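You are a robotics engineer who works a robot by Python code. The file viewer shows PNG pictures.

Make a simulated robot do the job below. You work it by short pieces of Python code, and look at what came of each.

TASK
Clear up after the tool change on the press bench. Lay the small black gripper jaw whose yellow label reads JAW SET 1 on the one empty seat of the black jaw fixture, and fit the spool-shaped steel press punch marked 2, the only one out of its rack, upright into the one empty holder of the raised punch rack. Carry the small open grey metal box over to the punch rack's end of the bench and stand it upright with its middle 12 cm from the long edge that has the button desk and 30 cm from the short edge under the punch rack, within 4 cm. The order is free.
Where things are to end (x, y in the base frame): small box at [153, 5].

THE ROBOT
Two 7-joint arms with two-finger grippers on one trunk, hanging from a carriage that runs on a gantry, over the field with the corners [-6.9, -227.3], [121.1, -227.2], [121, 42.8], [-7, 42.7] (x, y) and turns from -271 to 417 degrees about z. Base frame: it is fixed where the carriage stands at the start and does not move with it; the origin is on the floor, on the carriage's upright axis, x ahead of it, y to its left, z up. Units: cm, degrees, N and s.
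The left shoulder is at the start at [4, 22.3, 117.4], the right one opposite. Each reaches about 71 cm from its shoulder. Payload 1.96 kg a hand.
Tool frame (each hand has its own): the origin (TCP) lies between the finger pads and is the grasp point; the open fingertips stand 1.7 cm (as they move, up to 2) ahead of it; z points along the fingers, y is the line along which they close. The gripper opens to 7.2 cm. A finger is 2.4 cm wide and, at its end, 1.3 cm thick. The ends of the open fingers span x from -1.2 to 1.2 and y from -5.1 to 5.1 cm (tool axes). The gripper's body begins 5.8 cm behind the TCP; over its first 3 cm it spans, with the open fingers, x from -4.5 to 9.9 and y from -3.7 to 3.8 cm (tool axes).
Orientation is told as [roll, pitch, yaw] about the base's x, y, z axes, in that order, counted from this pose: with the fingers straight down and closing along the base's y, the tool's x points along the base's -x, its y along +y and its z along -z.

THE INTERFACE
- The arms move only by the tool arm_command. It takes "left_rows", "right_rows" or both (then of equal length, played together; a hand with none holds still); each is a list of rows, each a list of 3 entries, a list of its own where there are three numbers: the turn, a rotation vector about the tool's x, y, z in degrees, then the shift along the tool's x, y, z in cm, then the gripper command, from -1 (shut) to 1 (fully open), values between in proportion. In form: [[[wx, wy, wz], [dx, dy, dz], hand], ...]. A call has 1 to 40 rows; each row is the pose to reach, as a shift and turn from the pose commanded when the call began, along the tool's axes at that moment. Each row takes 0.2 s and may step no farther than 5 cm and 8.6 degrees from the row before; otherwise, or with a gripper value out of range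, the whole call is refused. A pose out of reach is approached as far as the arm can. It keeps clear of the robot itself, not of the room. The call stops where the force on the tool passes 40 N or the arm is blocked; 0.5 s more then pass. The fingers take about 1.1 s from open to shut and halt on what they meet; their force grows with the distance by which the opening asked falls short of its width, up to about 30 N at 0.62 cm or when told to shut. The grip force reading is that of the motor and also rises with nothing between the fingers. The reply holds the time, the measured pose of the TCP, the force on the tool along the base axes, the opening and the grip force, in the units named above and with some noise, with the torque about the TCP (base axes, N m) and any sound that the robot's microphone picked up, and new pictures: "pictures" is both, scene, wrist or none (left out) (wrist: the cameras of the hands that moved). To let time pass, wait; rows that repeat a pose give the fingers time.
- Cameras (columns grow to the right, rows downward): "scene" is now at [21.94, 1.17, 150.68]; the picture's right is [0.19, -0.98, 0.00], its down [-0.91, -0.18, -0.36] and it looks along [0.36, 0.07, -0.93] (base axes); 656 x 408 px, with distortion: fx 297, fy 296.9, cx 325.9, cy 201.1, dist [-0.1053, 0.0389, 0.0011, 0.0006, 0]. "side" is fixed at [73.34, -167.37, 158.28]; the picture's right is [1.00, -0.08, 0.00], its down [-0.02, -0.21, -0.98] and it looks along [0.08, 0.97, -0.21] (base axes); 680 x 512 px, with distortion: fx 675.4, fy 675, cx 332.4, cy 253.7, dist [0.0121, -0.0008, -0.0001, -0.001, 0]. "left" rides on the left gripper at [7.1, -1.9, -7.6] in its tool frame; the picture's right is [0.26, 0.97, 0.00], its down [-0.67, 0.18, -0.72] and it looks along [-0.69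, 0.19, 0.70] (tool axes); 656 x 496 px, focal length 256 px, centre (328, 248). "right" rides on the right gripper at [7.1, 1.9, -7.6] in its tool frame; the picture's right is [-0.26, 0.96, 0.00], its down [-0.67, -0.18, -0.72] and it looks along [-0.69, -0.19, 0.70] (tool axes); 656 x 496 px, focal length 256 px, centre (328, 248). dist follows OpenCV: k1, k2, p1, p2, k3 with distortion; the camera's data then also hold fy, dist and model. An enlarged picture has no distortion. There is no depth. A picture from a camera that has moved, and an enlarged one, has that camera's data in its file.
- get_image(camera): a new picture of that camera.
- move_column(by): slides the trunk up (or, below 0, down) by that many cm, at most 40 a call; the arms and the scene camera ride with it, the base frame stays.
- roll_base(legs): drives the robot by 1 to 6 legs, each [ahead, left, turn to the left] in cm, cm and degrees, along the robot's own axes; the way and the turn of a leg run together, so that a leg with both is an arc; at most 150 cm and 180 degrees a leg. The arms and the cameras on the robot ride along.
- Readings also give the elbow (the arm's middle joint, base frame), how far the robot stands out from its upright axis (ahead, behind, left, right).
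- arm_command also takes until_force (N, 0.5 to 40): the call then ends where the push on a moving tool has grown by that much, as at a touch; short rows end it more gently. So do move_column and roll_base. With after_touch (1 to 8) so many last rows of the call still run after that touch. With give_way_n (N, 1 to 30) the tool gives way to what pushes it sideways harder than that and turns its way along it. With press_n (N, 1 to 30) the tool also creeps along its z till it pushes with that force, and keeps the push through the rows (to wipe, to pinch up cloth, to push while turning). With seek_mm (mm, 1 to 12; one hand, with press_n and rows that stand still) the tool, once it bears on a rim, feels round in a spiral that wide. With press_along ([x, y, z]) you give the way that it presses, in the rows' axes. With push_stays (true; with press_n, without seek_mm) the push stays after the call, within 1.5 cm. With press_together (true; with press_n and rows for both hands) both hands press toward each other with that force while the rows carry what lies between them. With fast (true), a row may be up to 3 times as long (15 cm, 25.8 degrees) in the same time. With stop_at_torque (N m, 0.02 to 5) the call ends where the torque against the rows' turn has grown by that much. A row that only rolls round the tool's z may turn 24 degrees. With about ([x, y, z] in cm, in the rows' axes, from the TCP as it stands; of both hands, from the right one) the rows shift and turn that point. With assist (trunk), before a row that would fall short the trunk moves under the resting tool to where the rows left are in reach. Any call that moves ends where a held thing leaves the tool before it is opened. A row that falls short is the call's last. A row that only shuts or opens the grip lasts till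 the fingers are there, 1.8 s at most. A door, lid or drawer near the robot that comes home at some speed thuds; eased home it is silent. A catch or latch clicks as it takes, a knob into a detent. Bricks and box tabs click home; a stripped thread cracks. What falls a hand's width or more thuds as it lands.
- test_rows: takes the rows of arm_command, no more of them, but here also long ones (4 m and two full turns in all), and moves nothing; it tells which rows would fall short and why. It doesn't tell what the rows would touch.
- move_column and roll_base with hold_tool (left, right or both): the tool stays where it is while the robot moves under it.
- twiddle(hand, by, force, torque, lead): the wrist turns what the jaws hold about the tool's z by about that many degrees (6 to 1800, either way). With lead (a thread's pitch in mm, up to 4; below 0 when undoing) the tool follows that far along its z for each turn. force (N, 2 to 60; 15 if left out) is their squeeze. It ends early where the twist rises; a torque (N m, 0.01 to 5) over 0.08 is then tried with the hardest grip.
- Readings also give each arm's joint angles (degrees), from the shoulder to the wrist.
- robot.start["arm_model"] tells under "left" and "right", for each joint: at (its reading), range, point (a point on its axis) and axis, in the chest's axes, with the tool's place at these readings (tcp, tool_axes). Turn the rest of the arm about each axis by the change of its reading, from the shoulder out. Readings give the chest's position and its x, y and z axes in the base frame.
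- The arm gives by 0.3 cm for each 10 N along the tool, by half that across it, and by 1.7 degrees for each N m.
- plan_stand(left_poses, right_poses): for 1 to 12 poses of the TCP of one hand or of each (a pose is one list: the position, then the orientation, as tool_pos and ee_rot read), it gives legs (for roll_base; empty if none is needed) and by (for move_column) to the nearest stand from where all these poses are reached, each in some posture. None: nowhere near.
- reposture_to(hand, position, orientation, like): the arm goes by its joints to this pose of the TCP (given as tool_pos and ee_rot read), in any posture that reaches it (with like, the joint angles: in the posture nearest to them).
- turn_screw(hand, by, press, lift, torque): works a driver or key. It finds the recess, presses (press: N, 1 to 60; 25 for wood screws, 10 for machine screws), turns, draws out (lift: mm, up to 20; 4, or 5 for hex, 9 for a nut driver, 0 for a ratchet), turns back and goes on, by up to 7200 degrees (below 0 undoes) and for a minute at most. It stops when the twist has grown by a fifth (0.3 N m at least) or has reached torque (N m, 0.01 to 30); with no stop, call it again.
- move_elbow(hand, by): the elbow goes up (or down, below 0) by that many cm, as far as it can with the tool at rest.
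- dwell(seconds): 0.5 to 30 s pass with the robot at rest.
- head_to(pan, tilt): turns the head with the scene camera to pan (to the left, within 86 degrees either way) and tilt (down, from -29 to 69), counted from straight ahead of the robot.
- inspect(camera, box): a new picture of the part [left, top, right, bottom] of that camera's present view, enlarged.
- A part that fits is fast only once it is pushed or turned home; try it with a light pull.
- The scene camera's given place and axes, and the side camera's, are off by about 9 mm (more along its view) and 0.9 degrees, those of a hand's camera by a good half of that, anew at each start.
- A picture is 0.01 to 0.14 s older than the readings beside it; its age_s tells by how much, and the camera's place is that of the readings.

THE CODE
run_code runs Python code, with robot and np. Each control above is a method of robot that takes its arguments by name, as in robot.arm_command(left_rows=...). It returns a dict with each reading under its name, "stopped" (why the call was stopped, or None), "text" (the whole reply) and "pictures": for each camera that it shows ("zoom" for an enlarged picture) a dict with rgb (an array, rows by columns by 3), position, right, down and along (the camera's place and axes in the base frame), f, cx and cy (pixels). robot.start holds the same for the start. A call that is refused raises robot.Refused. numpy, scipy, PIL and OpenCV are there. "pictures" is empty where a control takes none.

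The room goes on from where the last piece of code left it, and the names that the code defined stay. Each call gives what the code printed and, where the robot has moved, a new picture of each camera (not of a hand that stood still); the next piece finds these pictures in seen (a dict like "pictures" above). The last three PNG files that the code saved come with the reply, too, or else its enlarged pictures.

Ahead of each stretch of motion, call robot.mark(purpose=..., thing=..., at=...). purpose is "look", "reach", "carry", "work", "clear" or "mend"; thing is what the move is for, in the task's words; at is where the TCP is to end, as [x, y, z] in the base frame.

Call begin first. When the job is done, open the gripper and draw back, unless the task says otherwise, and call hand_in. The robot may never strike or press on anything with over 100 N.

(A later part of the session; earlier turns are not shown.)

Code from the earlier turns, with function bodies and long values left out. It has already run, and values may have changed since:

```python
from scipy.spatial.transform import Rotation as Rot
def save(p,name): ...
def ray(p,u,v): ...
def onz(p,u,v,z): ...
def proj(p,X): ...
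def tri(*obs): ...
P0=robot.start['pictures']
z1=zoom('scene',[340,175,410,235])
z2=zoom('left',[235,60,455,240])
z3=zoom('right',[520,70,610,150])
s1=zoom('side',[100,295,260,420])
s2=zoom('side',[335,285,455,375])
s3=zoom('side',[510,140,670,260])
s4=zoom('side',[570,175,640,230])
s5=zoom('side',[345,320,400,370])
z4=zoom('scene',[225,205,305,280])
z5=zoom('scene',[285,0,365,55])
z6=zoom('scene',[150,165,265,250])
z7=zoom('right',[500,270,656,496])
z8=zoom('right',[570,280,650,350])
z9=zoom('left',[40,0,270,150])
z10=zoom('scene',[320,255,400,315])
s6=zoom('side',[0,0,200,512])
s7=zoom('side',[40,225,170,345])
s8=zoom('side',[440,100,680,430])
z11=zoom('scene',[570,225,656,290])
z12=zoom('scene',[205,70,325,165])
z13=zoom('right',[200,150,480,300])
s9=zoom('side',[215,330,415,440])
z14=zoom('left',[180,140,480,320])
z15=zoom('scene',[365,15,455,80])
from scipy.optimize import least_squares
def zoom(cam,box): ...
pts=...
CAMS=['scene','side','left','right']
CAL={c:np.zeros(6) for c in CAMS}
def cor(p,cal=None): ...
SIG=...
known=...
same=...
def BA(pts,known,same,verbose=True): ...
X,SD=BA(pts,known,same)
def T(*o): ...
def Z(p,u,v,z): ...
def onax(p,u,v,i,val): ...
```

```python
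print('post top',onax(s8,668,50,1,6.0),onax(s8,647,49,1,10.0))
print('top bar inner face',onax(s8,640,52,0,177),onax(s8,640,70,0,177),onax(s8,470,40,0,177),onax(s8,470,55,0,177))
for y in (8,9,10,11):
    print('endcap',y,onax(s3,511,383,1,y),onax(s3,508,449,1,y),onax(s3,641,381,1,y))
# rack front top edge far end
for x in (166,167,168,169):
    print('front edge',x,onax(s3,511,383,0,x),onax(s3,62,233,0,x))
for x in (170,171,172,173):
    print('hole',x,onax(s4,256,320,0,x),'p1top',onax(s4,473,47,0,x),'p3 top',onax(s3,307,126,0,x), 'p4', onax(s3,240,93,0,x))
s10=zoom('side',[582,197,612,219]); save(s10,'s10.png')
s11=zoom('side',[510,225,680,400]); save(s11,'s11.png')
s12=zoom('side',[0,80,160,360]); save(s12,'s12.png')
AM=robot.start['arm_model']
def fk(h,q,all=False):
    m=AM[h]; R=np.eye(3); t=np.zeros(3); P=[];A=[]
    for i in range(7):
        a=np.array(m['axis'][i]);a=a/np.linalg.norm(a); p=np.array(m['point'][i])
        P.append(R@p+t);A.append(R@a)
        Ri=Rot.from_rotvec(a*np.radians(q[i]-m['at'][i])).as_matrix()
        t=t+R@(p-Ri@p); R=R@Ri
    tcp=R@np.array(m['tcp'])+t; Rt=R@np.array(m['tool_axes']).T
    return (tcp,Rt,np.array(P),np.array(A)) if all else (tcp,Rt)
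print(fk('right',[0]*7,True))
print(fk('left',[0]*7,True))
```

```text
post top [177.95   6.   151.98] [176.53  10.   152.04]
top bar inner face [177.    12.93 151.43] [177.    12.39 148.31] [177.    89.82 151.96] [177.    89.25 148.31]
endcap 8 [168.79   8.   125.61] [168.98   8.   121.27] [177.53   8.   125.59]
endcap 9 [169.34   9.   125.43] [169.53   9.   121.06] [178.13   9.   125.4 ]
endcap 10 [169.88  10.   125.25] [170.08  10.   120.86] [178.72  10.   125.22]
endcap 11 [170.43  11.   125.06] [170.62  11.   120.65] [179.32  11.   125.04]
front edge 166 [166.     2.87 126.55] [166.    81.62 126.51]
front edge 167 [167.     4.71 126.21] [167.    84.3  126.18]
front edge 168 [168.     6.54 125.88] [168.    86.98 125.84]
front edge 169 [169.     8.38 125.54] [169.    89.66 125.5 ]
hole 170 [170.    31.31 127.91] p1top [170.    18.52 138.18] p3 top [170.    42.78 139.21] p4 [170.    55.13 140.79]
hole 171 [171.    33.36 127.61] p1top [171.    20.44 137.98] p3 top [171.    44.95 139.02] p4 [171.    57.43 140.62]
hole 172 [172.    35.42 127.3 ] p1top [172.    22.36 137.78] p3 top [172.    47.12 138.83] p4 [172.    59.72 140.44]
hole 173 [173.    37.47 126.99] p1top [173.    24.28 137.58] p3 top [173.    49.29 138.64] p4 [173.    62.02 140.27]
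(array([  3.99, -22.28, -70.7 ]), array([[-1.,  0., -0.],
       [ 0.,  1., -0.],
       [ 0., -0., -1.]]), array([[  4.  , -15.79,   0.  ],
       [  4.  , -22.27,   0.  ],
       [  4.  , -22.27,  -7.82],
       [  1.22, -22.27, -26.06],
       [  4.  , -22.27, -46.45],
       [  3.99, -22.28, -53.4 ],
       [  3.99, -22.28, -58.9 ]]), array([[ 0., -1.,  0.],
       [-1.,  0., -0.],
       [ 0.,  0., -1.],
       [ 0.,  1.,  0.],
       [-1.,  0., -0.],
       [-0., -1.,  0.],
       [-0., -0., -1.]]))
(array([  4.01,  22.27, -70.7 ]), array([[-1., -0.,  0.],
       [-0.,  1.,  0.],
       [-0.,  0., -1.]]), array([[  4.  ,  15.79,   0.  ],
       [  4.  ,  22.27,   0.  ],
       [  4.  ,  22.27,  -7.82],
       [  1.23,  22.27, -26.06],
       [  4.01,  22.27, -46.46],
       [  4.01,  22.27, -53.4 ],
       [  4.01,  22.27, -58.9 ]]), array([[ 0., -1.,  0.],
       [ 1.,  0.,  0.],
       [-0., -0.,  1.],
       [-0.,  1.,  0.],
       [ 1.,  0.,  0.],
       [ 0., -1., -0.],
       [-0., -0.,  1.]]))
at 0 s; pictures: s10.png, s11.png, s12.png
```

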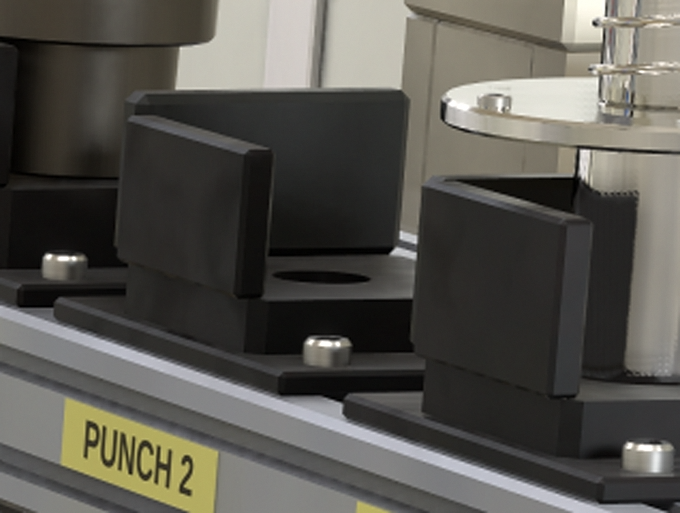

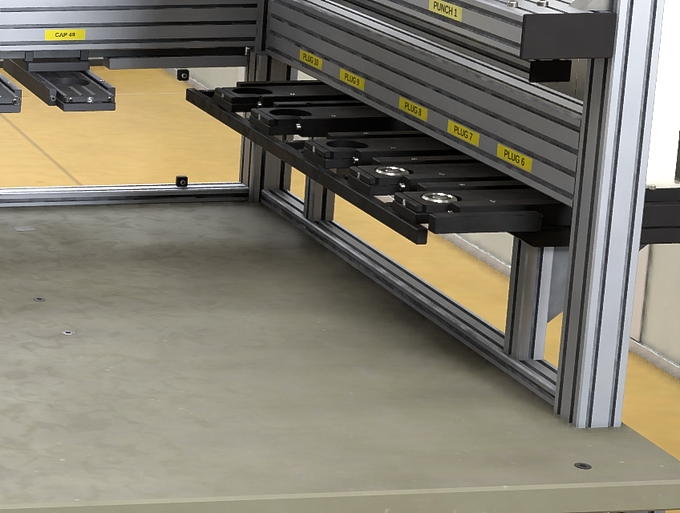

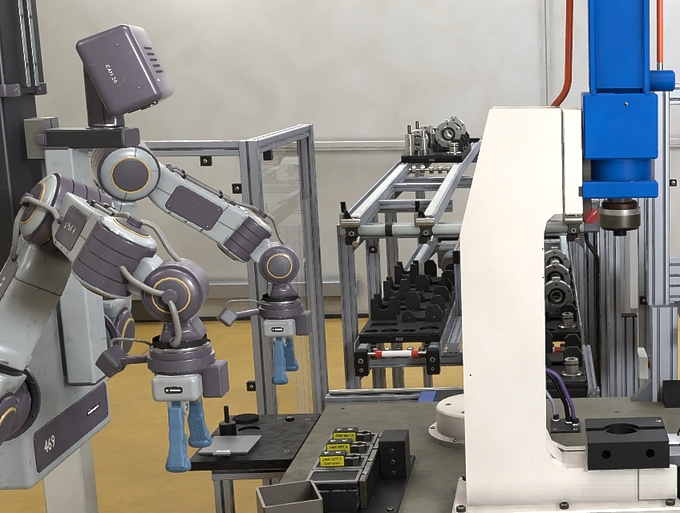

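```python
R0=np.diag([-1.,1,-1])
def Rof(rpy): return Rot.from_euler('xyz',rpy,degrees=True).as_matrix()@R0
def rpyof(R): return Rot.from_matrix(R@R0.T).as_euler('xyz',degrees=True)
pl=np.array(robot.start['left_tool_pos']);Rl=Rof(robot.start['left_ee_rot'])
for nm,(u,v,xt) in dict(padR_root=(553,352,.9),padR_tip=(550,238,.9),padR_root_far=(505,405,-.9),padR_tip_far=(507,283,-.9),padL_root=(150,277,.9),padL_tip=(138,160,.9)).items():
    print(nm,Rl.T@(onax(z14,u,v,0,pl[0]-xt)-pl))
print('hole width',onax(s10,272,277,2,127.2),onax(s10,369,277,2,127.2),s10['f'])
def ik(h,p,R,q0,w=0.002):
    rg=np.array(AM[h]['range']); q0=np.clip(np.array(q0,float),rg[:,0]+.01,rg[:,1]-.01)
    def f(q):
        t,Rt=fk(h,q); return np.r_[t-p,Rot.from_matrix(R.T@Rt).as_rotvec()*20,(q-q0)*w]
    o=least_squares(f,q0,bounds=(rg[:,0],rg[:,1])); return o.x,np.linalg.norm(o.fun[:6])
def tochest(p,R,base,cz=117.38):
    Rb=Rot.from_euler('z',base[2],degrees=True).as_matrix()
    return Rb.T@(np.array(p)-[base[0],base[1],cz]),Rb.T@R
ql=robot.start['left_joint angles'];qr=robot.start['right_joint angles']
print('L jaw',ik('left',*tochest([45.5,-4.4,87.4],Rof([0,0,4]),[0,0,0]),ql))
print('L seat',ik('left',*tochest([36.1,29,92.9],Rof([0,0,0]),[0,0,0]),ql))
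print('R jaw',ik('right',*tochest([45.5,-4.4,87.4],Rof([0,0,4]),[0,0,0]),qr))
print('R box',ik('right',*tochest([33.9,13,90.5],Rof([0,0,18.8]),[0,0,0]),qr))
def rel(p0,R0_,p,R,g):
    return [list(map(float,np.degrees(Rot.from_matrix(R0_.T@R).as_rotvec()))),list(map(float,R0_.T@(np.array(p)-p0))),float(g)]
pr=np.array(robot.start['right_tool_pos']);Rr=Rof(robot.start['right_ee_rot'])
print(robot.test_rows(left_rows=[rel(pl,Rl,[45.5,-4.4,94],Rof([0,0,4]),1),rel(pl,Rl,[45.5,-4.4,87.4],Rof([0,0,4]),1)])['text'])
print(robot.test_rows(right_rows=[rel(pr,Rr,[45.5,-4.4,94],Rof([0,0,4]),1),rel(pr,Rr,[45.5,-4.4,87.4],Rof([0,0,4]),1)])['text'])
print(robot.test_rows(right_rows=[rel(pr,Rr,[33.9,13,99],Rof([0,0,18.8]),1),rel(pr,Rr,[33.9,13,90.5],Rof([0,0,18.8]),1)])['text'])
print(robot.plan_stand(left_poses=[[45.5,-4.4,87.4,0,0,4],[36.1,29,92.9,0,0,0]],right_poses=[[33.9,13,90.5,0,0,18.8]])['text'])
```

```text
padR_root [ 0.9   2.7  -2.11]
padR_tip [0.9  3.51 0.6 ]
padR_root_far [-0.9   2.98 -1.85]
padR_tip_far [-0.9   3.8   1.26]
padL_root [ 0.9  -2.92 -2.1 ]
padL_tip [ 0.9  -3.59  0.21]
hole width [171.27  36.15 127.2 ] [173.21  35.94 127.2 ] 10472.2
L jaw (array([ 96.67, -23.  ,  41.53,  44.69,  49.92, -37.81,  -5.76]), np.float64(1.2252904537453486))
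L seat (array([135.15,  -0.99, -17.54, 114.29, -13.97, -21.78,  -6.69]), np.float64(0.000514939672752785))
R jaw (array([112.  , -23.  ,   5.88,  69.96,  -3.81, -40.17,  21.99]), np.float64(0.003407133287591111))
R box (array([ 88.9 , -23.  ,  83.58,  57.95,  80.07,  -1.87, -27.51]), np.float64(1.971403778288806))
left hand would fall short: row 1, 2 (row 1: joint 2 at its end (1 is at the shoulder); short by 1.2 cm and 0.0 degrees; the last pose is in reach with the trunk moved by -25.0 cm; with assist the robot looks for a place from which the rows are in reach)
every row is in reach
right hand would fall short: row 1, 2 (row 1: the arm would meet the robot's body; short by 38.2 cm and 14.0 degrees; no clear posture reaches the last pose from here; it does with the tool turned by [14.0, 5.0, 0.0] degrees about the base axes; with assist the robot looks for a place from which the rows are in reach)
legs: [[22.5, 0.0, 0.0], [0.0, 0.0, 15.0]]
by: 10.0
at 0 s; pictures: scene, side
```

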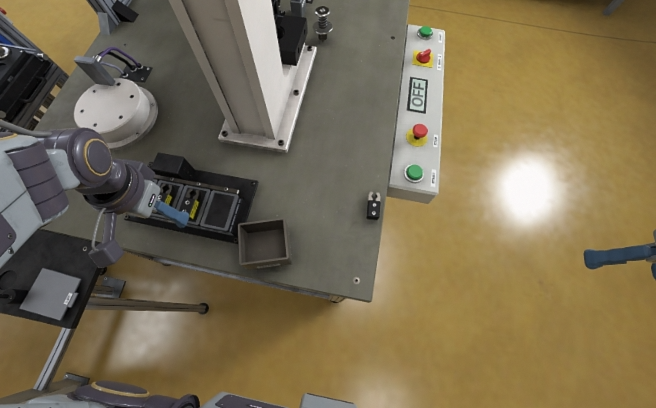

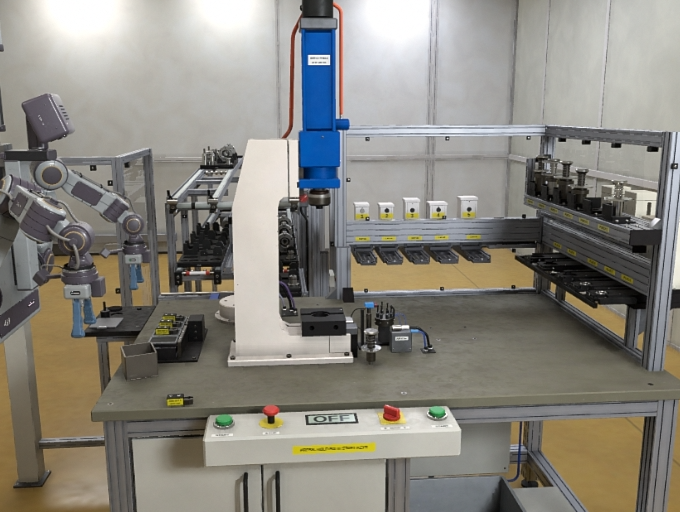

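```python
def Rgrasp(phi,t,camup):
    z=np.array([np.cos(np.radians(t))*np.cos(np.radians(phi)),np.cos(np.radians(t))*np.sin(np.radians(phi)),-np.sin(np.radians(t))])
    y=np.array([-np.sin(np.radians(phi)),np.cos(np.radians(phi)),0])*(-1 if camup else 1)
    return np.array([np.cross(y,z),y,z]).T
def margin(h,q):
    rg=np.array(AM[h]['range']); return np.minimum(q-rg[:,0],rg[:,1]-q).min()
def ikbest(h,p,R,n=8,seed=0):
    rg=np.array(AM[h]['range']); rs=np.random.RandomState(seed); out=[]
    for i in range(n):
        q0=rg[:,0]+(rg[:,1]-rg[:,0])*rs.uniform(.1,.9,7)
        def f(q):
            t,Rt=fk(h,q); m=np.minimum(q-rg[:,0],rg[:,1]-q)
            return np.r_[t-p,Rot.from_matrix(R.T@Rt).as_rotvec()*20,0.15*np.exp(-m/20)]
        o=least_squares(f,q0,bounds=(rg[:,0],rg[:,1]),max_nfev=60)
        if np.linalg.norm(o.fun[:6])<.1 and not any(np.abs(o.x-x).max()<25 for x in out): out.append(o.x)
    return out
import time
t0=time.time()
for nm,p,R,base,cz in [
 ('pick camup',[98.75,18.26,92],Rgrasp(60,8,1),[78,-38,15],122),
 ('pick camup2',[98.75,18.26,92],Rgrasp(75,8,1),[88,-42,30],122),
 ('place camup',[172.5,36.3,133],Rgrasp(15,8,1),[120,0,0],122),
 ('place camup2',[172.5,36.3,133],Rgrasp(15,8,1),[120,0,20],128),
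 ('pick head',[98.75,18.26,94.8],Rgrasp(60,50,0),[78,-38,15],122),
 ('place head',[172.5,36.3,136],Rgrasp(15,50,0),[120,0,0],128)]:
    for q in ikbest('left',*tochest(p,R,base,cz)):
        print(nm,q.round(0),margin('left',q).round(0),'elbow',fk('left',q,True)[2][3])
print(time.time()-t0)
```

```text
pick camup [ 92.  39. -11. 104. -48.  95. 142.] 20.0 elbow [23.87 39.24 -2.02]
pick camup [  -5.  -16. -135.  107.    1.   10.   -7.] 7.0 elbow [  3.51  17.08 -25.69]
pick camup [ -7.  58. 132.  98. -79.  41.  45.] 5.0 elbow [  4.01  43.32 -15.61]
pick camup [  87.   53.   27.  103.   56.   96. -150.] 19.0 elbow [20.44 42.42 -3.22]
pick camup [160. 135. -21. 101. -65.  30.  36.] 10.0 elbow [ -0.06  39.87 -18.99]
pick camup [ 64. -12. -36. 100.  72.  35. -54.] 11.0 elbow [ 26.17  18.31 -13.41]
pick camup2 [ 90.  46.   7.  99. -41.  90. 131.] 25.0 elbow [22.4  40.75 -2.62]
pick camup2 [   3.  -18. -137.  101.   -3.    8.  -16.] 5.0 elbow [  7.46  15.88 -25.18]
pick camup2 [  5.  52. 128.  92. -76.  43.  42.] 8.0 elbow [  7.36  41.38 -17.62]
pick camup2 [  84.   48.   36.   95.   62.   90. -151.] 21.0 elbow [22.41 40.46 -4.15]
pick camup2 [ 75.  -9. -25.  93.  71.  38. -73.] 13.0 elbow [28.34 19.55 -9.32]
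place camup [128.  65.  83. 104.  55.  40. 126.] 29.0 elbow [14.96 44.68  8.03]
place camup [ 156.  -18.  -41.  107.  -24.   25. -163.] 5.0 elbow [16.04 15.92 22.39]
place camup2 [107.  38.  88.  88.  31.  40. 114.] 53.0 elbow [25.36 36.09  6.3 ]
pick head [ 86.  91.  75. 114.  52.  44. -32.] 30.0 elbow [ 6.15 48.37 -0.89]
pick head [118.   9. -39. 117. -15.  32.  23.] 27.0 elbow [27.42 28.25 10.13]
place head [152.  -5. -41.  75. -38. -35.  23.] 18.0 elbow [18.18 21.62 22.03]
place head [153.  28.  31.  70.  58. -28. -40.] 17.0 elbow [16.85 33.45 19.92]
2.7669951915740967
at 0 s; pictures: none, as the robot has not moved
```

```python
def emu(p,R,base,cz,now=None):
    # pose as it would be relative to the present stand
    now=now or robot.start
    pc,Rc=tochest(p,R,base,cz); Rb=np.array(now['chest axes']).T
    return Rb@pc+np.array(now['chest position']),Rb@Rc
def tst(h,poses,base,cz,now=None):
    now=now or robot.start
    p0=np.array(now[h+'_tool_pos']);R_=Rof(now[h+'_ee_rot'])
    rows=[rel(p0,R_,*emu(p,R,base,cz,now),1) for p,R in poses]
    return robot.test_rows(**{h+'_rows':rows})['text']
J=[([45.5,-4.4,96],Rof([0,0,4])),([45.5,-4.4,87.4],Rof([0,0,4])),([45.5,-4.4,97],Rof([0,0,4])),([36.1,29,98],Rof([0,0,0])),([36.1,29,92.9],Rof([0,0,0])),([36.1,31,105],Rof([0,0,0]))]
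B=[([33.9,13,98],Rof([0,0,18.8])),([33.9,13,90.5],Rof([0,0,18.8])),([33.9,12,98],Rof([0,0,18.8]))]
for base,cz in [([6,0,0],117.4),([10,0,0],117.4),([6,3,5],117.4),([8,0,10],117.4),([8,-4,20],117.4),([10,5,0],117.4),([14,0,10],122),([18,0,15],127),([14,-8,30],117.4),([0,12,-10],117.4),([4,16,-20],117.4)]:
    print(base,cz,'\n  L',tst('left',J,base,cz)[:130],'\n  R',tst('right',B,base,cz)[:130])
```

```text
[6, 0, 0] 117.4 
  L every row is in reach 
  R right hand would fall short: row 1, 2, 3 (row 1: the arm would meet the robot's body; short by 42.5 cm and 16.0 degrees; the last 
[10, 0, 0] 117.4 
  L every row is in reach 
  R right hand would fall short: row 1, 2, 3 (row 1: the arm would meet the robot's body; short by 44.7 cm and 16.0 degrees; the last 
[6, 3, 5] 117.4 
  L left hand would fall short: row 1, 2, 3 (row 1: joint 2 at its end (1 is at the shoulder); short by 3.2 cm and 0.0 degrees; anothe 
  R right hand would fall short: row 1, 2, 3 (row 1: the arm would meet the robot's body; short by 36.9 cm and 11.0 degrees; another p
[8, 0, 10] 117.4 
  L left hand would fall short: row 1, 2, 3 (row 1: the arm would meet the robot's body; short by 5.0 cm and 1.0 degrees; another post 
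  R right hand would fall short: row 1, 2, 3 (row 1: the arm would meet the robot's body; short by 38.0 cm and 7.0 degrees; another po
[8, -4, 20] 117.4 
  L left hand would fall short: row 1, 2, 3 (row 1: the arm would meet the robot's body; short by 7.9 cm and 3.0 degrees; another post 
  R right hand would fall short: row 1, 2, 3 (row 1: the arm would meet the robot's body; short by 35.4 cm and 1.0 degrees; another po
[10, 5, 0] 117.4 
  L left hand would fall short: row 2 (row 2: joint 2, 5 at its end (1 is at the shoulder); short by 1.0 cm and 1.0 degrees; another p 
  R right hand would fall short: row 1, 2, 3 (row 1: the arm would meet the robot's body; short by 40.4 cm and 16.0 degrees; another p
[14, 0, 10] 122 
  L every row is in reach 
  R right hand would fall short: row 1, 2, 3 (row 1: the arm would meet the robot's body; short by 42.8 cm and 7.0 degrees; another po
[18, 0, 15] 127 
  L left hand would fall short: row 1, 2, 3 (row 1: joint 2, 5 at its end (1 is at the shoulder); short by 0.5 cm and 0.0 degrees; ano 
  R right hand would fall short: row 1, 2, 3 (row 1: the arm would meet the robot's body; short by 45.1 cm and 3.0 degrees; another po
[14, -8, 30] 117.4 
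  L left hand would fall short: row 1, 2, 3 (row 1: the arm would meet the robot's body; short by 36.9 cm and 21.0 degrees; another po 
  R right hand would fall short: row 1, 2, 3 (row 1: the arm would meet the robot's body; short by 38.0 cm and 9.0 degrees; another po
[0, 12, -10] 117.4 
  L left hand would fall short: row 1, 2, 3, 4 (row 1: joint 2 at its end (1 is at the shoulder); short by 5.7 cm and 1.0 degrees; ano 
  R right hand would fall short: row 1, 2 (row 1: the arm would meet the robot's body; short by 30.6 cm and 19.0 degrees; another post
[4, 16, -20] 117.4 
  L left hand would fall short: row 1, 2, 3, 6 (row 1: joint 2 at its end (1 is at the shoulder); short by 1.9 cm and 1.0 degrees; ano 
  R right hand would fall short: row 1, 2, 3 (row 1: the arm would meet the robot's body; short by 37.0 cm and 31.0 degrees; another p
at 0 s; pictures: scene, side
```

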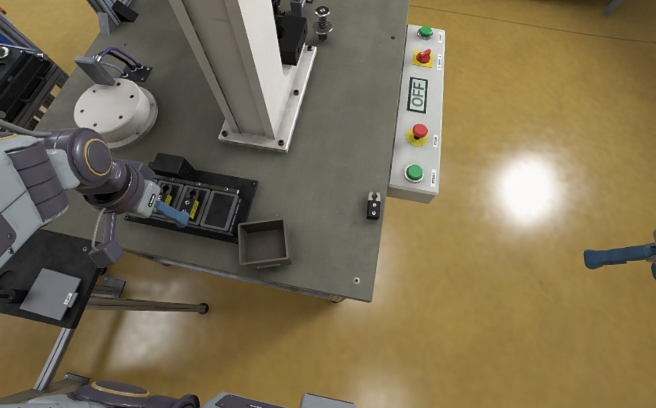

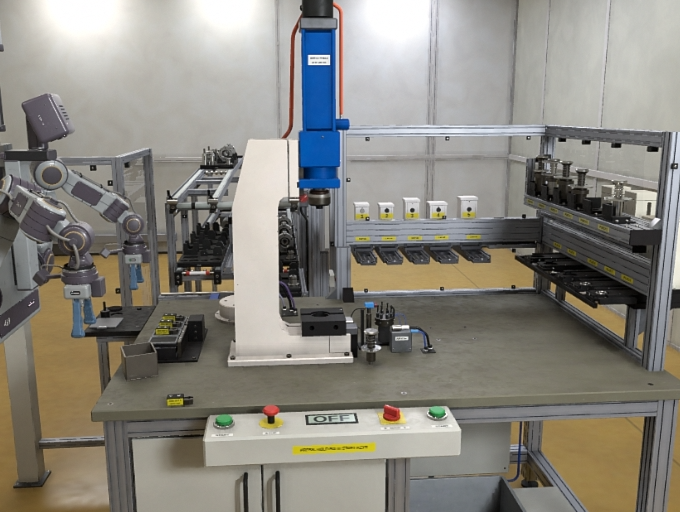

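```python
from scipy.interpolate import CubicSpline, PchipInterpolator
from scipy.spatial.transform import Slerp
NOW=dict(robot.start)
def upd(r):
    for k,v in r.items():
        if k not in('pictures',): NOW[k]=v
    for c,p in r.get('pictures',{}).items():
        if c in CAMS: p['cam']=c
    return r
def pose(h): return np.array(NOW[h+'_tool_pos'],float),Rof(NOW[h+'_ee_rot'])
def G(w): return float(np.clip(2*w/7.2-1,-1,1))
def show(h):
    print('stopped',NOW['stopped'],'t',NOW['time_s'],'base',NOW['robot x, y, heading'],'chest',NOW['chest position'])
    print({k[len(h)+1:]:v for k,v in NOW.items() if k.startswith(h+'_')})
def bez(C,s):
    C=[np.array(c,float) for c in C]
    from math import comb
    n=len(C)-1; return sum(comb(n,i)*((1-s)**(n-i)*s**i)[:,None]*C[i] for i in range(n+1))
def path(p0,Ra,ctrl,Rb,vmax=3.6,wmax=7.0,rspan=(0,1),nmin=3):
    # Bezier path from p0 through control points, eased; returns list of poses
    s=np.linspace(0,1,400); Pp=bez([p0]+list(ctrl),s)
    L=np.r_[0,np.cumsum(np.linalg.norm(np.diff(Pp,axis=0),axis=1))]+s*1e-6
    sl=Slerp([0,1],Rot.from_matrix([Ra,Rb]))
    for n in range(nmin,200):
        u=np.arange(n+1)/n; e=0.25*u+0.75*(3*u**2-2*u**3)
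        Q=np.array([np.interp(e*L[-1],L,Pp[:,i]) for i in range(3)]).T
        er=np.clip((e-rspan[0])/(rspan[1]-rspan[0]),0,1); RR=sl(er)
        if np.linalg.norm(np.diff(Q,axis=0),axis=1).max()<=vmax and np.degrees((RR[:-1].inv()*RR[1:]).magnitude()).max()<=wmax: break
    return [(Q[i],RR[i].as_matrix()) for i in range(1,n+1)]
def mkrows(h,poses,g):
    p0,R_=pose(h); gs=g if hasattr(g,'__len__') else [g]*len(poses)
    return [rel(p0,R_,p,R,gg) for (p,R),gg in zip(poses,gs)]
def go(h,rows,**kw):
    r=upd(robot.arm_command(**{h+'_rows':rows},**kw)); show(h); return r
JP=np.array([45.8,-4.41,87.35]); RJ=Rof([0,0,4.1])
p0,Ra=pose('right')
pa=path(p0,Ra,[[43,-10,108],JP+[0,0,12],JP+[0,0,4.5]],RJ)
print(len(pa),robot.test_rows(right_rows=mkrows('right',pa+[(JP,RJ),(JP+[0,0,11],Rof([0,0,-44]))],G(5)))['text'])
Bs=[0,0,44]
seq=[([36.4,29,98],Rof([0,0,0])),([36.4,29,92.9],Rof([0,0,0])),([36.4,29,98],Rof([0,0,0])),([33.9,13,98],Rof([0,0,18.8])),([33.9,13,90.5],Rof([0,0,18.8])),([33.9,10,104],Rof([0,0,18.8]))]
print(robot.test_rows(right_rows=mkrows('right',pa+[(JP,RJ)]+[emu(p,R,Bs,117.38) for p,R in seq],G(5)))['text'])
print('floor post',Z(P0['side'],30,482,0))
print('side table pin',T((P0['scene'],3,292),(s1,30,28)))
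```

```text
17 every row is in reach
every row is in reach
floor post [-37.67 110.39   0.  ]
side table pin (array([11.17, 66.76, 92.61]), [0.18, 0.18])
at 0 s; pictures: scene, side
```

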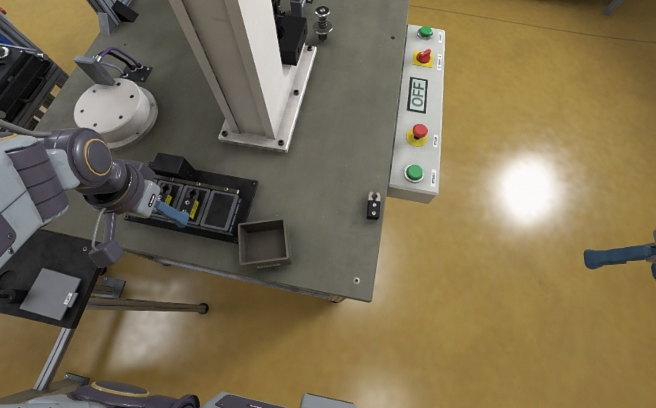

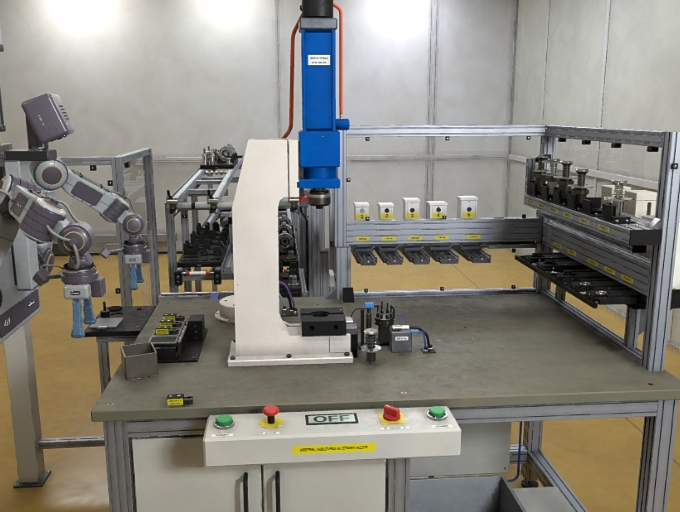

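```python
robot.mark(purpose='reach',thing='gripper jaw JAW SET 1',at=JP.tolist())
r=go('right',mkrows('right',pa,G(5.0)),pictures='both')
PA=r['pictures']
print(proj(cor(PA['right']),X['jaw_rear']),proj(cor(PA['right']),X['jaw_front']))
a1=zoom('right',[230,80,470,300]); save(a1,'a1.png')
a2=zoom('side',[140,345,230,415]); save(a2,'a2.png')
a3=zoom('scene',[335,170,425,235]); save(a3,'a3.png')
print(proj(cor(a1),X['jaw_rear']),proj(cor(a1),X['jaw_front']))
```

```text
stopped None t 4.2 base [-0.02, 0.43, -0.0] chest [0.03, -0.02, 117.38]
{'tool_pos': [45.72, -4.46, 91.76], 'ee_rot': [0.0, 0.3, 4.0], 'ft_force': [0.1, 0.2, -0.5], 'moment': [0.0, 0.06, 0.0], 'gripper_width': 5.03, 'grip_force': 0.0, 'joint angles': [118.5, -17.9, 15.9, 73.0, 7.8, -44.2, 13.7], 'elbow': [26.67, -13.63, 126.66]}
[324.37 162.46] [333.82 194.25]
[270.22 185.92] [291.52 257.6 ]
at 4 s; pictures: scene, right, side, a1.png, a2.png, a3.png
```

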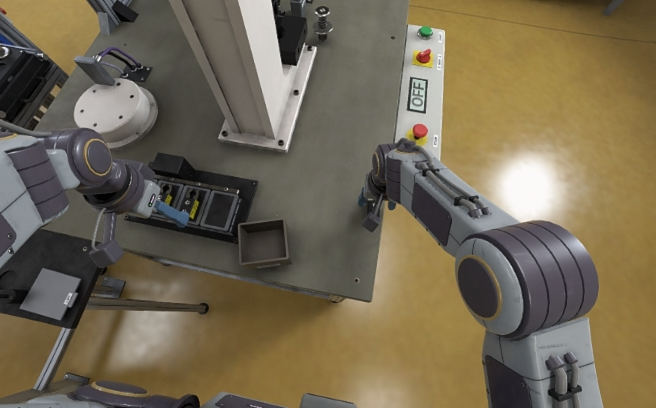

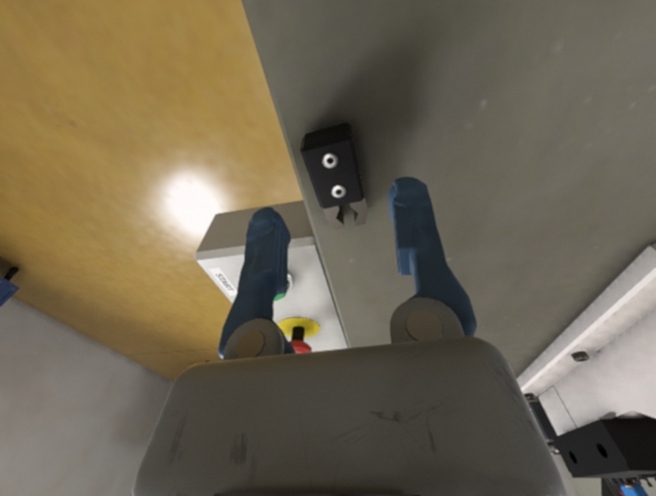

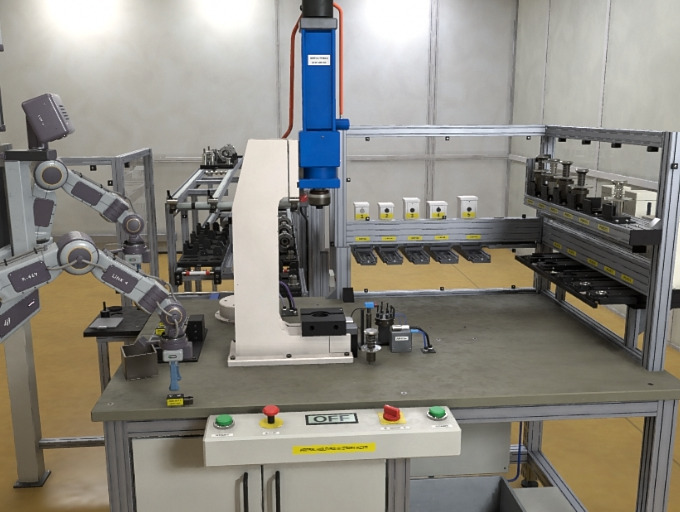

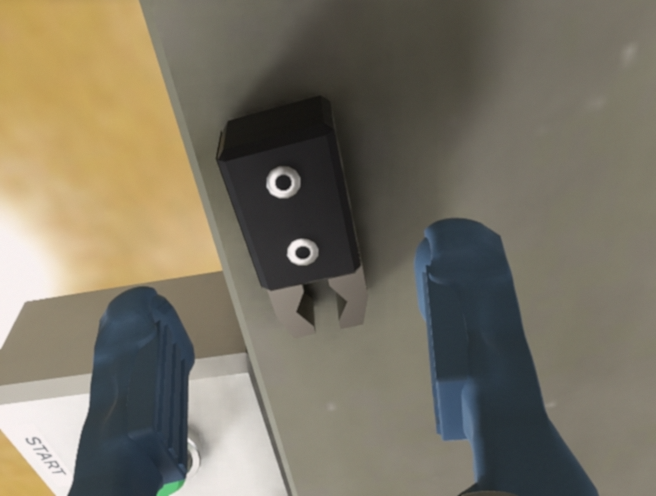

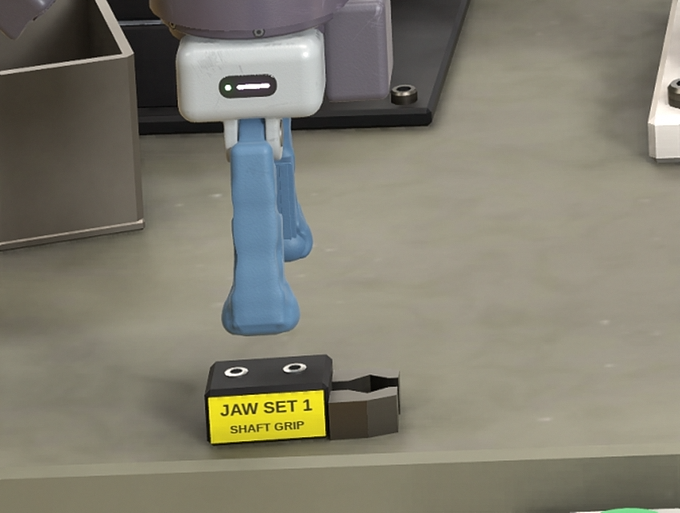

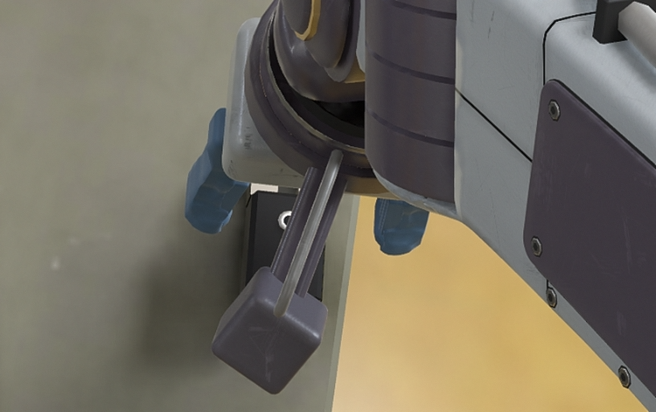

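```python
pts['jaw_rear'].append((a1,283,182)); pts['jaw_front'].append((a1,302,252))
pts['jaw_rear'].append((a2,236,371)); pts['jaw_front'].append((a2,294,367.5))
pts.pop('estop');pts.pop('green1')
p,R=pose('right')
known.append((a2,260,333,p+R@[0,-3.0,1.95],.15))
X,SD=BA(pts,known,same)
print(SD['jaw_rear'],SD['rail1'],SD['punch_top'])
```

```text
jaw_rear [44.46 -4.34 87.13] [0.01, 0.01, 0.02, 0.01, 0.0]
jaw_front [46.42 -4.2  87.13] [0.0, 0.02, 0.03, 0.02, 0.01]
plate_near [32.36 25.22 86.25] [0.01, 0.05]
plate_far [46.61 25.26 86.25] [0.06, 0.04, 0.03]
rail1 [42.24 29.14 91.13] [0.01, 0.01, 0.02]
rail2 [42.24 35.76 91.13] [0.02, 0.02, 0.02]
rail3 [42.23 42.43 91.13] [0.01, 0.01, 0.09]
j2_front [37.1  35.81 92.66] [0.02, 0.03, 0.07]
j2_rear [35.09 35.79 92.66] [0.05, 0.03, 0.04]
j3_front [37.09 42.48 92.66] [0.02, 0.02, 0.0]
bench_screw [29.05 -3.04 84.98] [0.01, 0.03]
bench_screw2 [104.64  -3.04  84.97] [0.02, 0.05, 0.1]
box_fl_in [34.61 23.13 92.06] [0.03, 0.13, 0.03]
box_fr_in [37.55 14.56 92.06] [0.01, 0.01, 0.01]
box_nr_in [30.03 12.01 92.07] [0.03, 0.12, 0.02]
punch_top [98.78 18.39 95.36] [0.02, 0.02, 0.04]
punch_s1 [97.11 20.15 90.19] [0.02, 0.01, 0.02]
punch_s2 [100.46  16.7   90.18] [0.02, 0.01, 0.02]
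press1 [58.4  20.98 87.7 ] [0.02, 0.06]
press2 [74.84 20.98 87.7 ] [0.03, 0.07]
press3 [91.94 20.97 87.7 ] [0.04, 0.06, 0.05]
press4 [58.4  36.08 87.7 ] [0.08, 0.14]
known [33.4, -38.98, 114.99] [-0.02  0.06]
known [33.4, -30.38, 114.99] [-0.01  0.02]
known [30.1, 27.07, 107.14] [ 0.06 -0.03]
known [30.1, 35.67, 107.14] [-0.14 -0.04]
known [45.92 -7.45 89.81] [0.05 0.02]
scene [-1.23  0.36 -0.82 -0.3   0.07  0.03] [0.32 0.21 0.25 0.16 0.21 0.08]
side [-0.22  0.43 -0.52  0.05 -0.15  0.22] [0.36 0.35 0.54 0.11 0.1  0.08]
left [-0.15  0.21  0.98 -0.41  0.06 -0.15] [0.23 0.15 0.15 0.23 0.22 0.16]
right [-0.19 -0.01 -0.28  0.06  0.15 -0.33] [0.19 0.13 0.19 0.13 0.13 0.12]
cost 17.712832495664458 94
[0.1  0.2  0.12] [0.12 0.23 0.15] [0.22 0.23 0.15]
at 4 s; pictures: none, as the robot has not moved
```

```python
JP=np.array([45.76,-4.25,87.3])
robot.mark(purpose='reach',thing='gripper jaw JAW SET 1',at=JP.tolist())
p0,Ra=pose('right')
pa=path(p0,Ra,[JP+[0,0,2.5],JP],RJ,vmax=1.5)
rows=mkrows('right',pa,G(5.0)); rows.append([rows[-1][0],rows[-1][1],-1.0])
r=go('right',rows,pictures='both')
a1=zoom('right',[230,130,470,330]); save(a1,'a1.png')
a2=zoom('side',[140,345,230,415]); save(a2,'a2.png')
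```

```text
stopped None t 6.5 base [-0.02, 0.43, -0.0] chest [0.03, 0.03, 117.34]
{'tool_pos': [45.88, -4.26, 87.47], 'ee_rot': [0.1, -0.2, 4.1], 'ft_force': [0.8, -0.6, 0.1], 'moment': [0.03, 0.02, -0.01], 'gripper_width': 2.81, 'grip_force': 30.0, 'joint angles': [110.4, -18.2, 16.3, 68.4, 12.0, -40.3, 10.7], 'elbow': [27.85, -13.6, 123.09]}
at 7 s; pictures: scene, right, side, a1.png, a2.png
```

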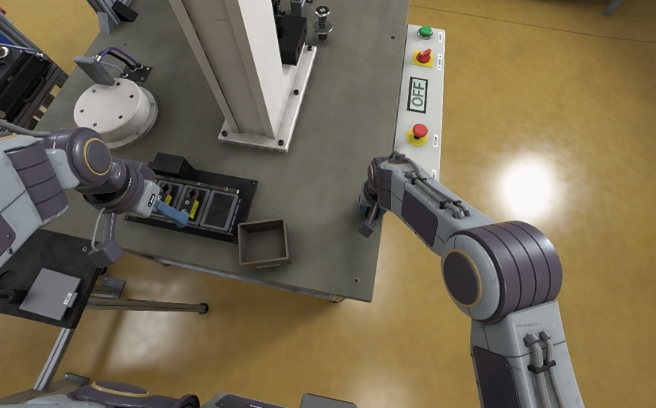

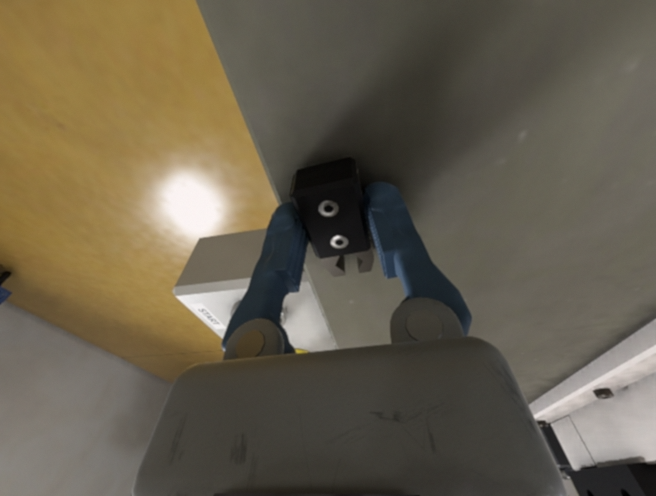

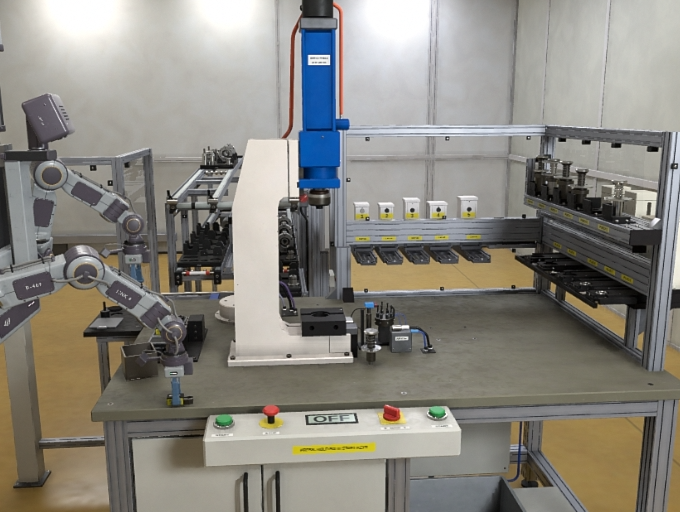

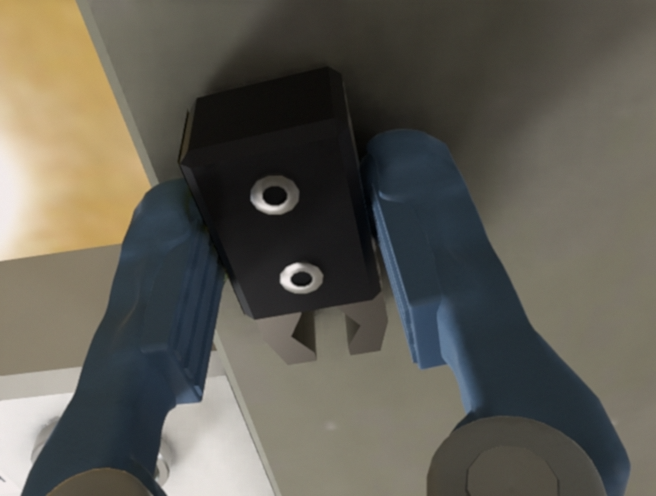

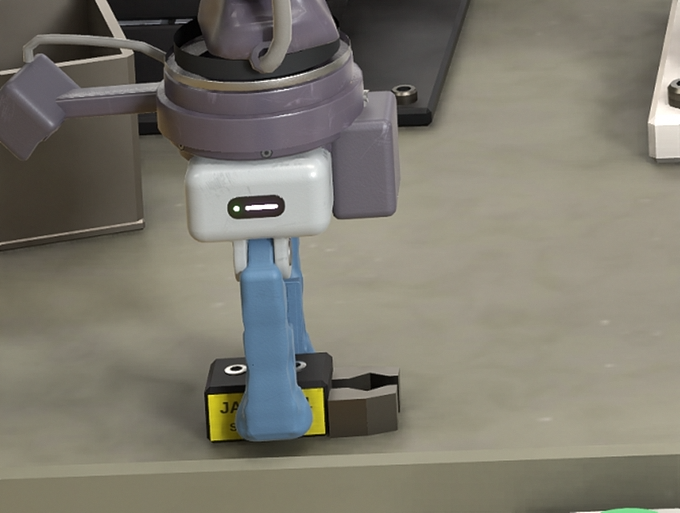

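```python
p,R=pose('right'); JG=(p.copy(),R.copy())
jr=R.T@(Z(a1,275,195,87.17)-p); jf=R.T@(Z(a1,301,278,87.17)-p); print('screws in tool',jr,jf)
robot.mark(purpose='carry',thing='gripper jaw JAW SET 1',at=[36.5,29.14,93.0])
pa=path(p,R,[p+[0,0,6],[46.5,-4.4,98.0]],Rof([0,0,-44]),vmax=2.5,wmax=8,rspan=(0.1,1))
r=go('right',mkrows('right',pa,-1))
if r['stopped'] is None and r['right_gripper_width']>2.5:
    r=upd(robot.roll_base(legs=[[0,0,44]])); show('right')
a1=zoom('right',[230,130,470,330]); save(a1,'a1.png')
a4=zoom('right',[200,50,520,290]); save(a4,'a4.png')
a2=zoom('side',[130,290,220,360]); save(a2,'a2.png')
```

```text
screws in tool [1.53 0.32 0.3 ] [-0.34  0.29  0.3 ]
stopped None t 9.0 base [-0.02, 0.43, -0.0] chest [0.02, 0.03, 117.34]
{'tool_pos': [46.33, -4.34, 98.05], 'ee_rot': [0.1, -0.2, -43.8], 'ft_force': [-0.2, 0.6, 0.0], 'moment': [0.01, 0.0, -0.01], 'gripper_width': 2.81, 'grip_force': 29.6, 'joint angles': [123.3, -11.9, 30.2, 71.1, 29.9, -49.3, 47.0], 'elbow': [26.47, -15.72, 129.1]}
stopped stopped in leg 1: the held thing left the tool; the commanded pose is now the measured one t 11.3 base [0.23, -0.23, 8.7] chest [0.03, 0.03, 117.34]
{'tool_pos': [46.5, 2.67, 97.89], 'ee_rot': [0.1, -0.4, -35.1], 'ft_force': [-0.6, -0.5, 0.2], 'moment': [-0.02, 0.01, -0.03], 'gripper_width': 0.0, 'grip_force': 26.4, 'joint angles': [123.4, -11.9, 30.1, 71.1, 29.9, -49.3, 46.9], 'elbow': [27.98, -11.25, 129.02]}
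at 11 s; pictures: scene, right, left, side, a1.png, a4.png, a2.png
```

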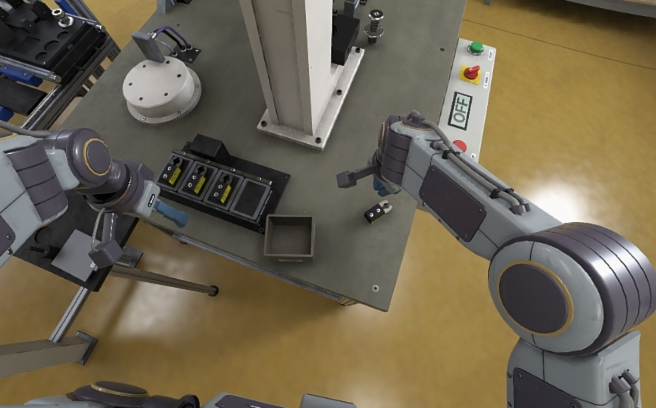

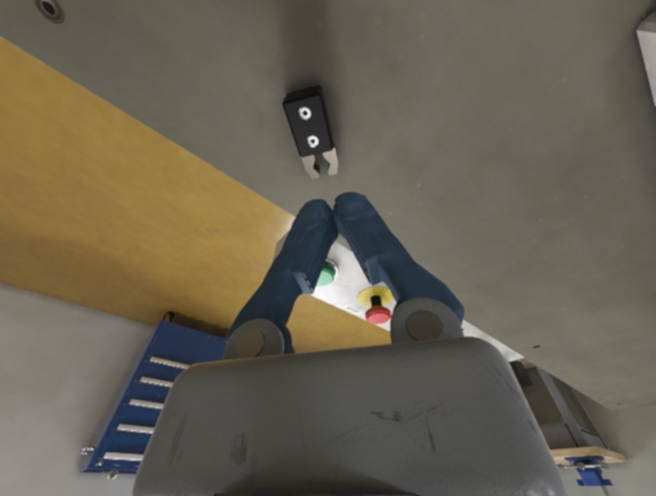

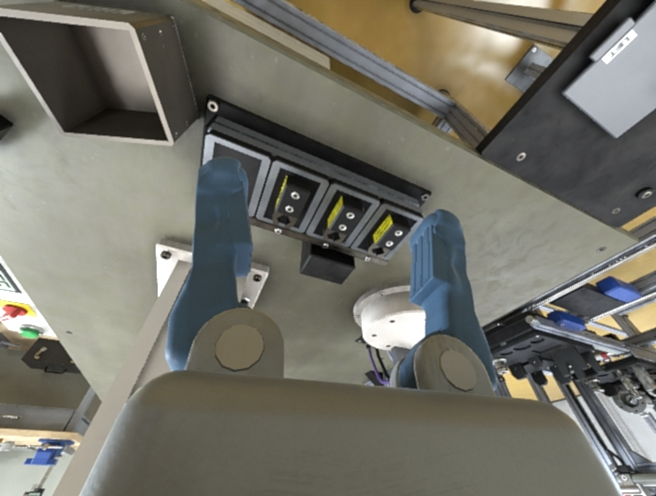

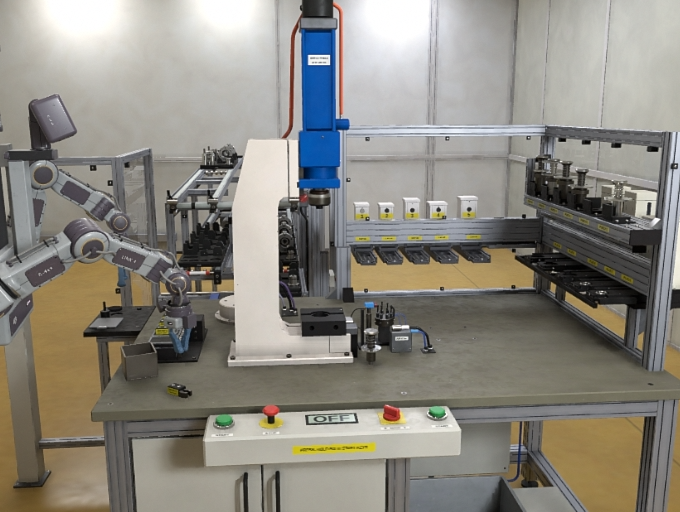

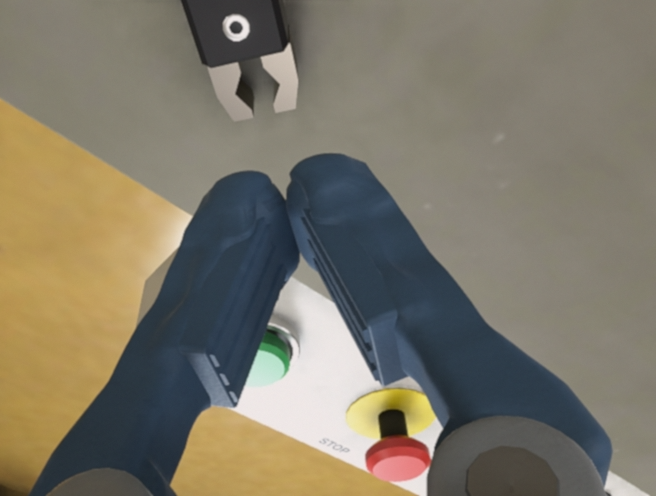

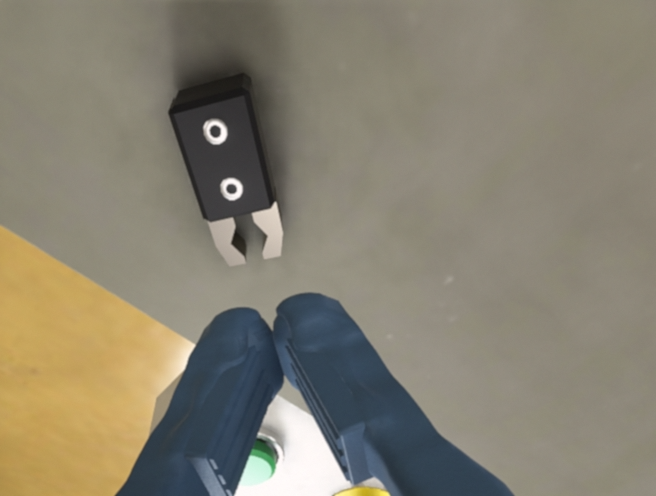

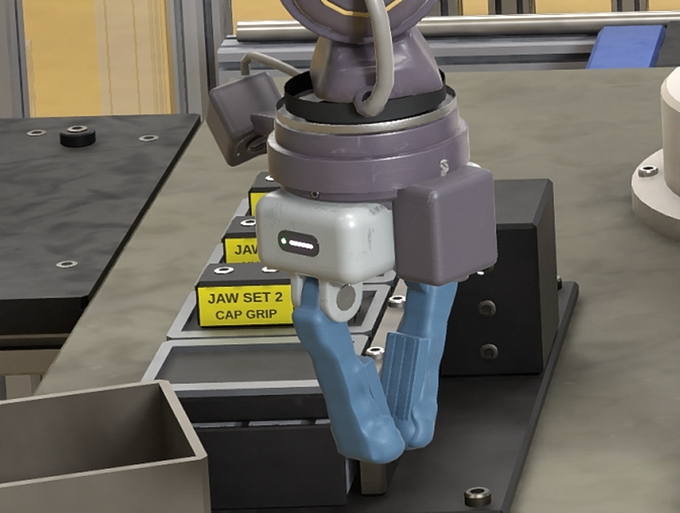

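```python
print(r['text'])
a3=zoom('scene',[345,185,415,235]); save(a3,'a3.png')
a2=zoom('side',[150,368,210,413]); save(a2,'a2.png')
a5=zoom('right',[250,70,380,190]); save(a5,'a5.png')
print(Z(a4,215.5,131,87.13),Z(a4,231.5,189,87.13))
```

```text
time_s: 11.3
left_tool_pos: [24.9, 35.63, 108.71]
left_ee_rot: [0.0, 0.0, 8.7]
left_ft_force: [0.0, -0.6, 0.5]
left_moment: [-0.01, 0.03, 0.01]
left_gripper_width: 7.21
left_grip_force: 0.0
left_joint angles: [169.5, -6.9, -28.0, 126.5, -15.9, -46.2, -15.2]
left_elbow: [7.98, 21.88, 142.29]
right_tool_pos: [46.5, 2.67, 97.89]
right_ee_rot: [0.1, -0.4, -35.1]
right_ft_force: [-0.6, -0.5, 0.2]
right_moment: [-0.02, 0.01, -0.03]
right_gripper_width: 0.0
right_grip_force: 26.4
right_joint angles: [123.4, -11.9, 30.1, 71.1, 29.9, -49.3, 46.9]
right_elbow: [27.98, -11.25, 129.02]
trunk travel left (down, up): [-49.6, 34.4]
robot x, y, heading: [0.23, -0.23, 8.7]
stands out: [50.9, 9.4, 36.5, 28.3]
chest position: [0.03, 0.03, 117.34]
chest axes: [[0.9884, 0.1519, 0.0], [-0.1519, 0.9884, 0.0], [0.0, 0.0, 1.0]]
head pan, tilt: [11.1, 68.8]
heard: thud
stopped in leg 1: the held thing left the tool; the commanded pose is now the measured one
[44.23  2.85 87.13] [45.81  1.67 87.13]
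at 11 s; pictures: a3.png, a2.png, a5.png
```

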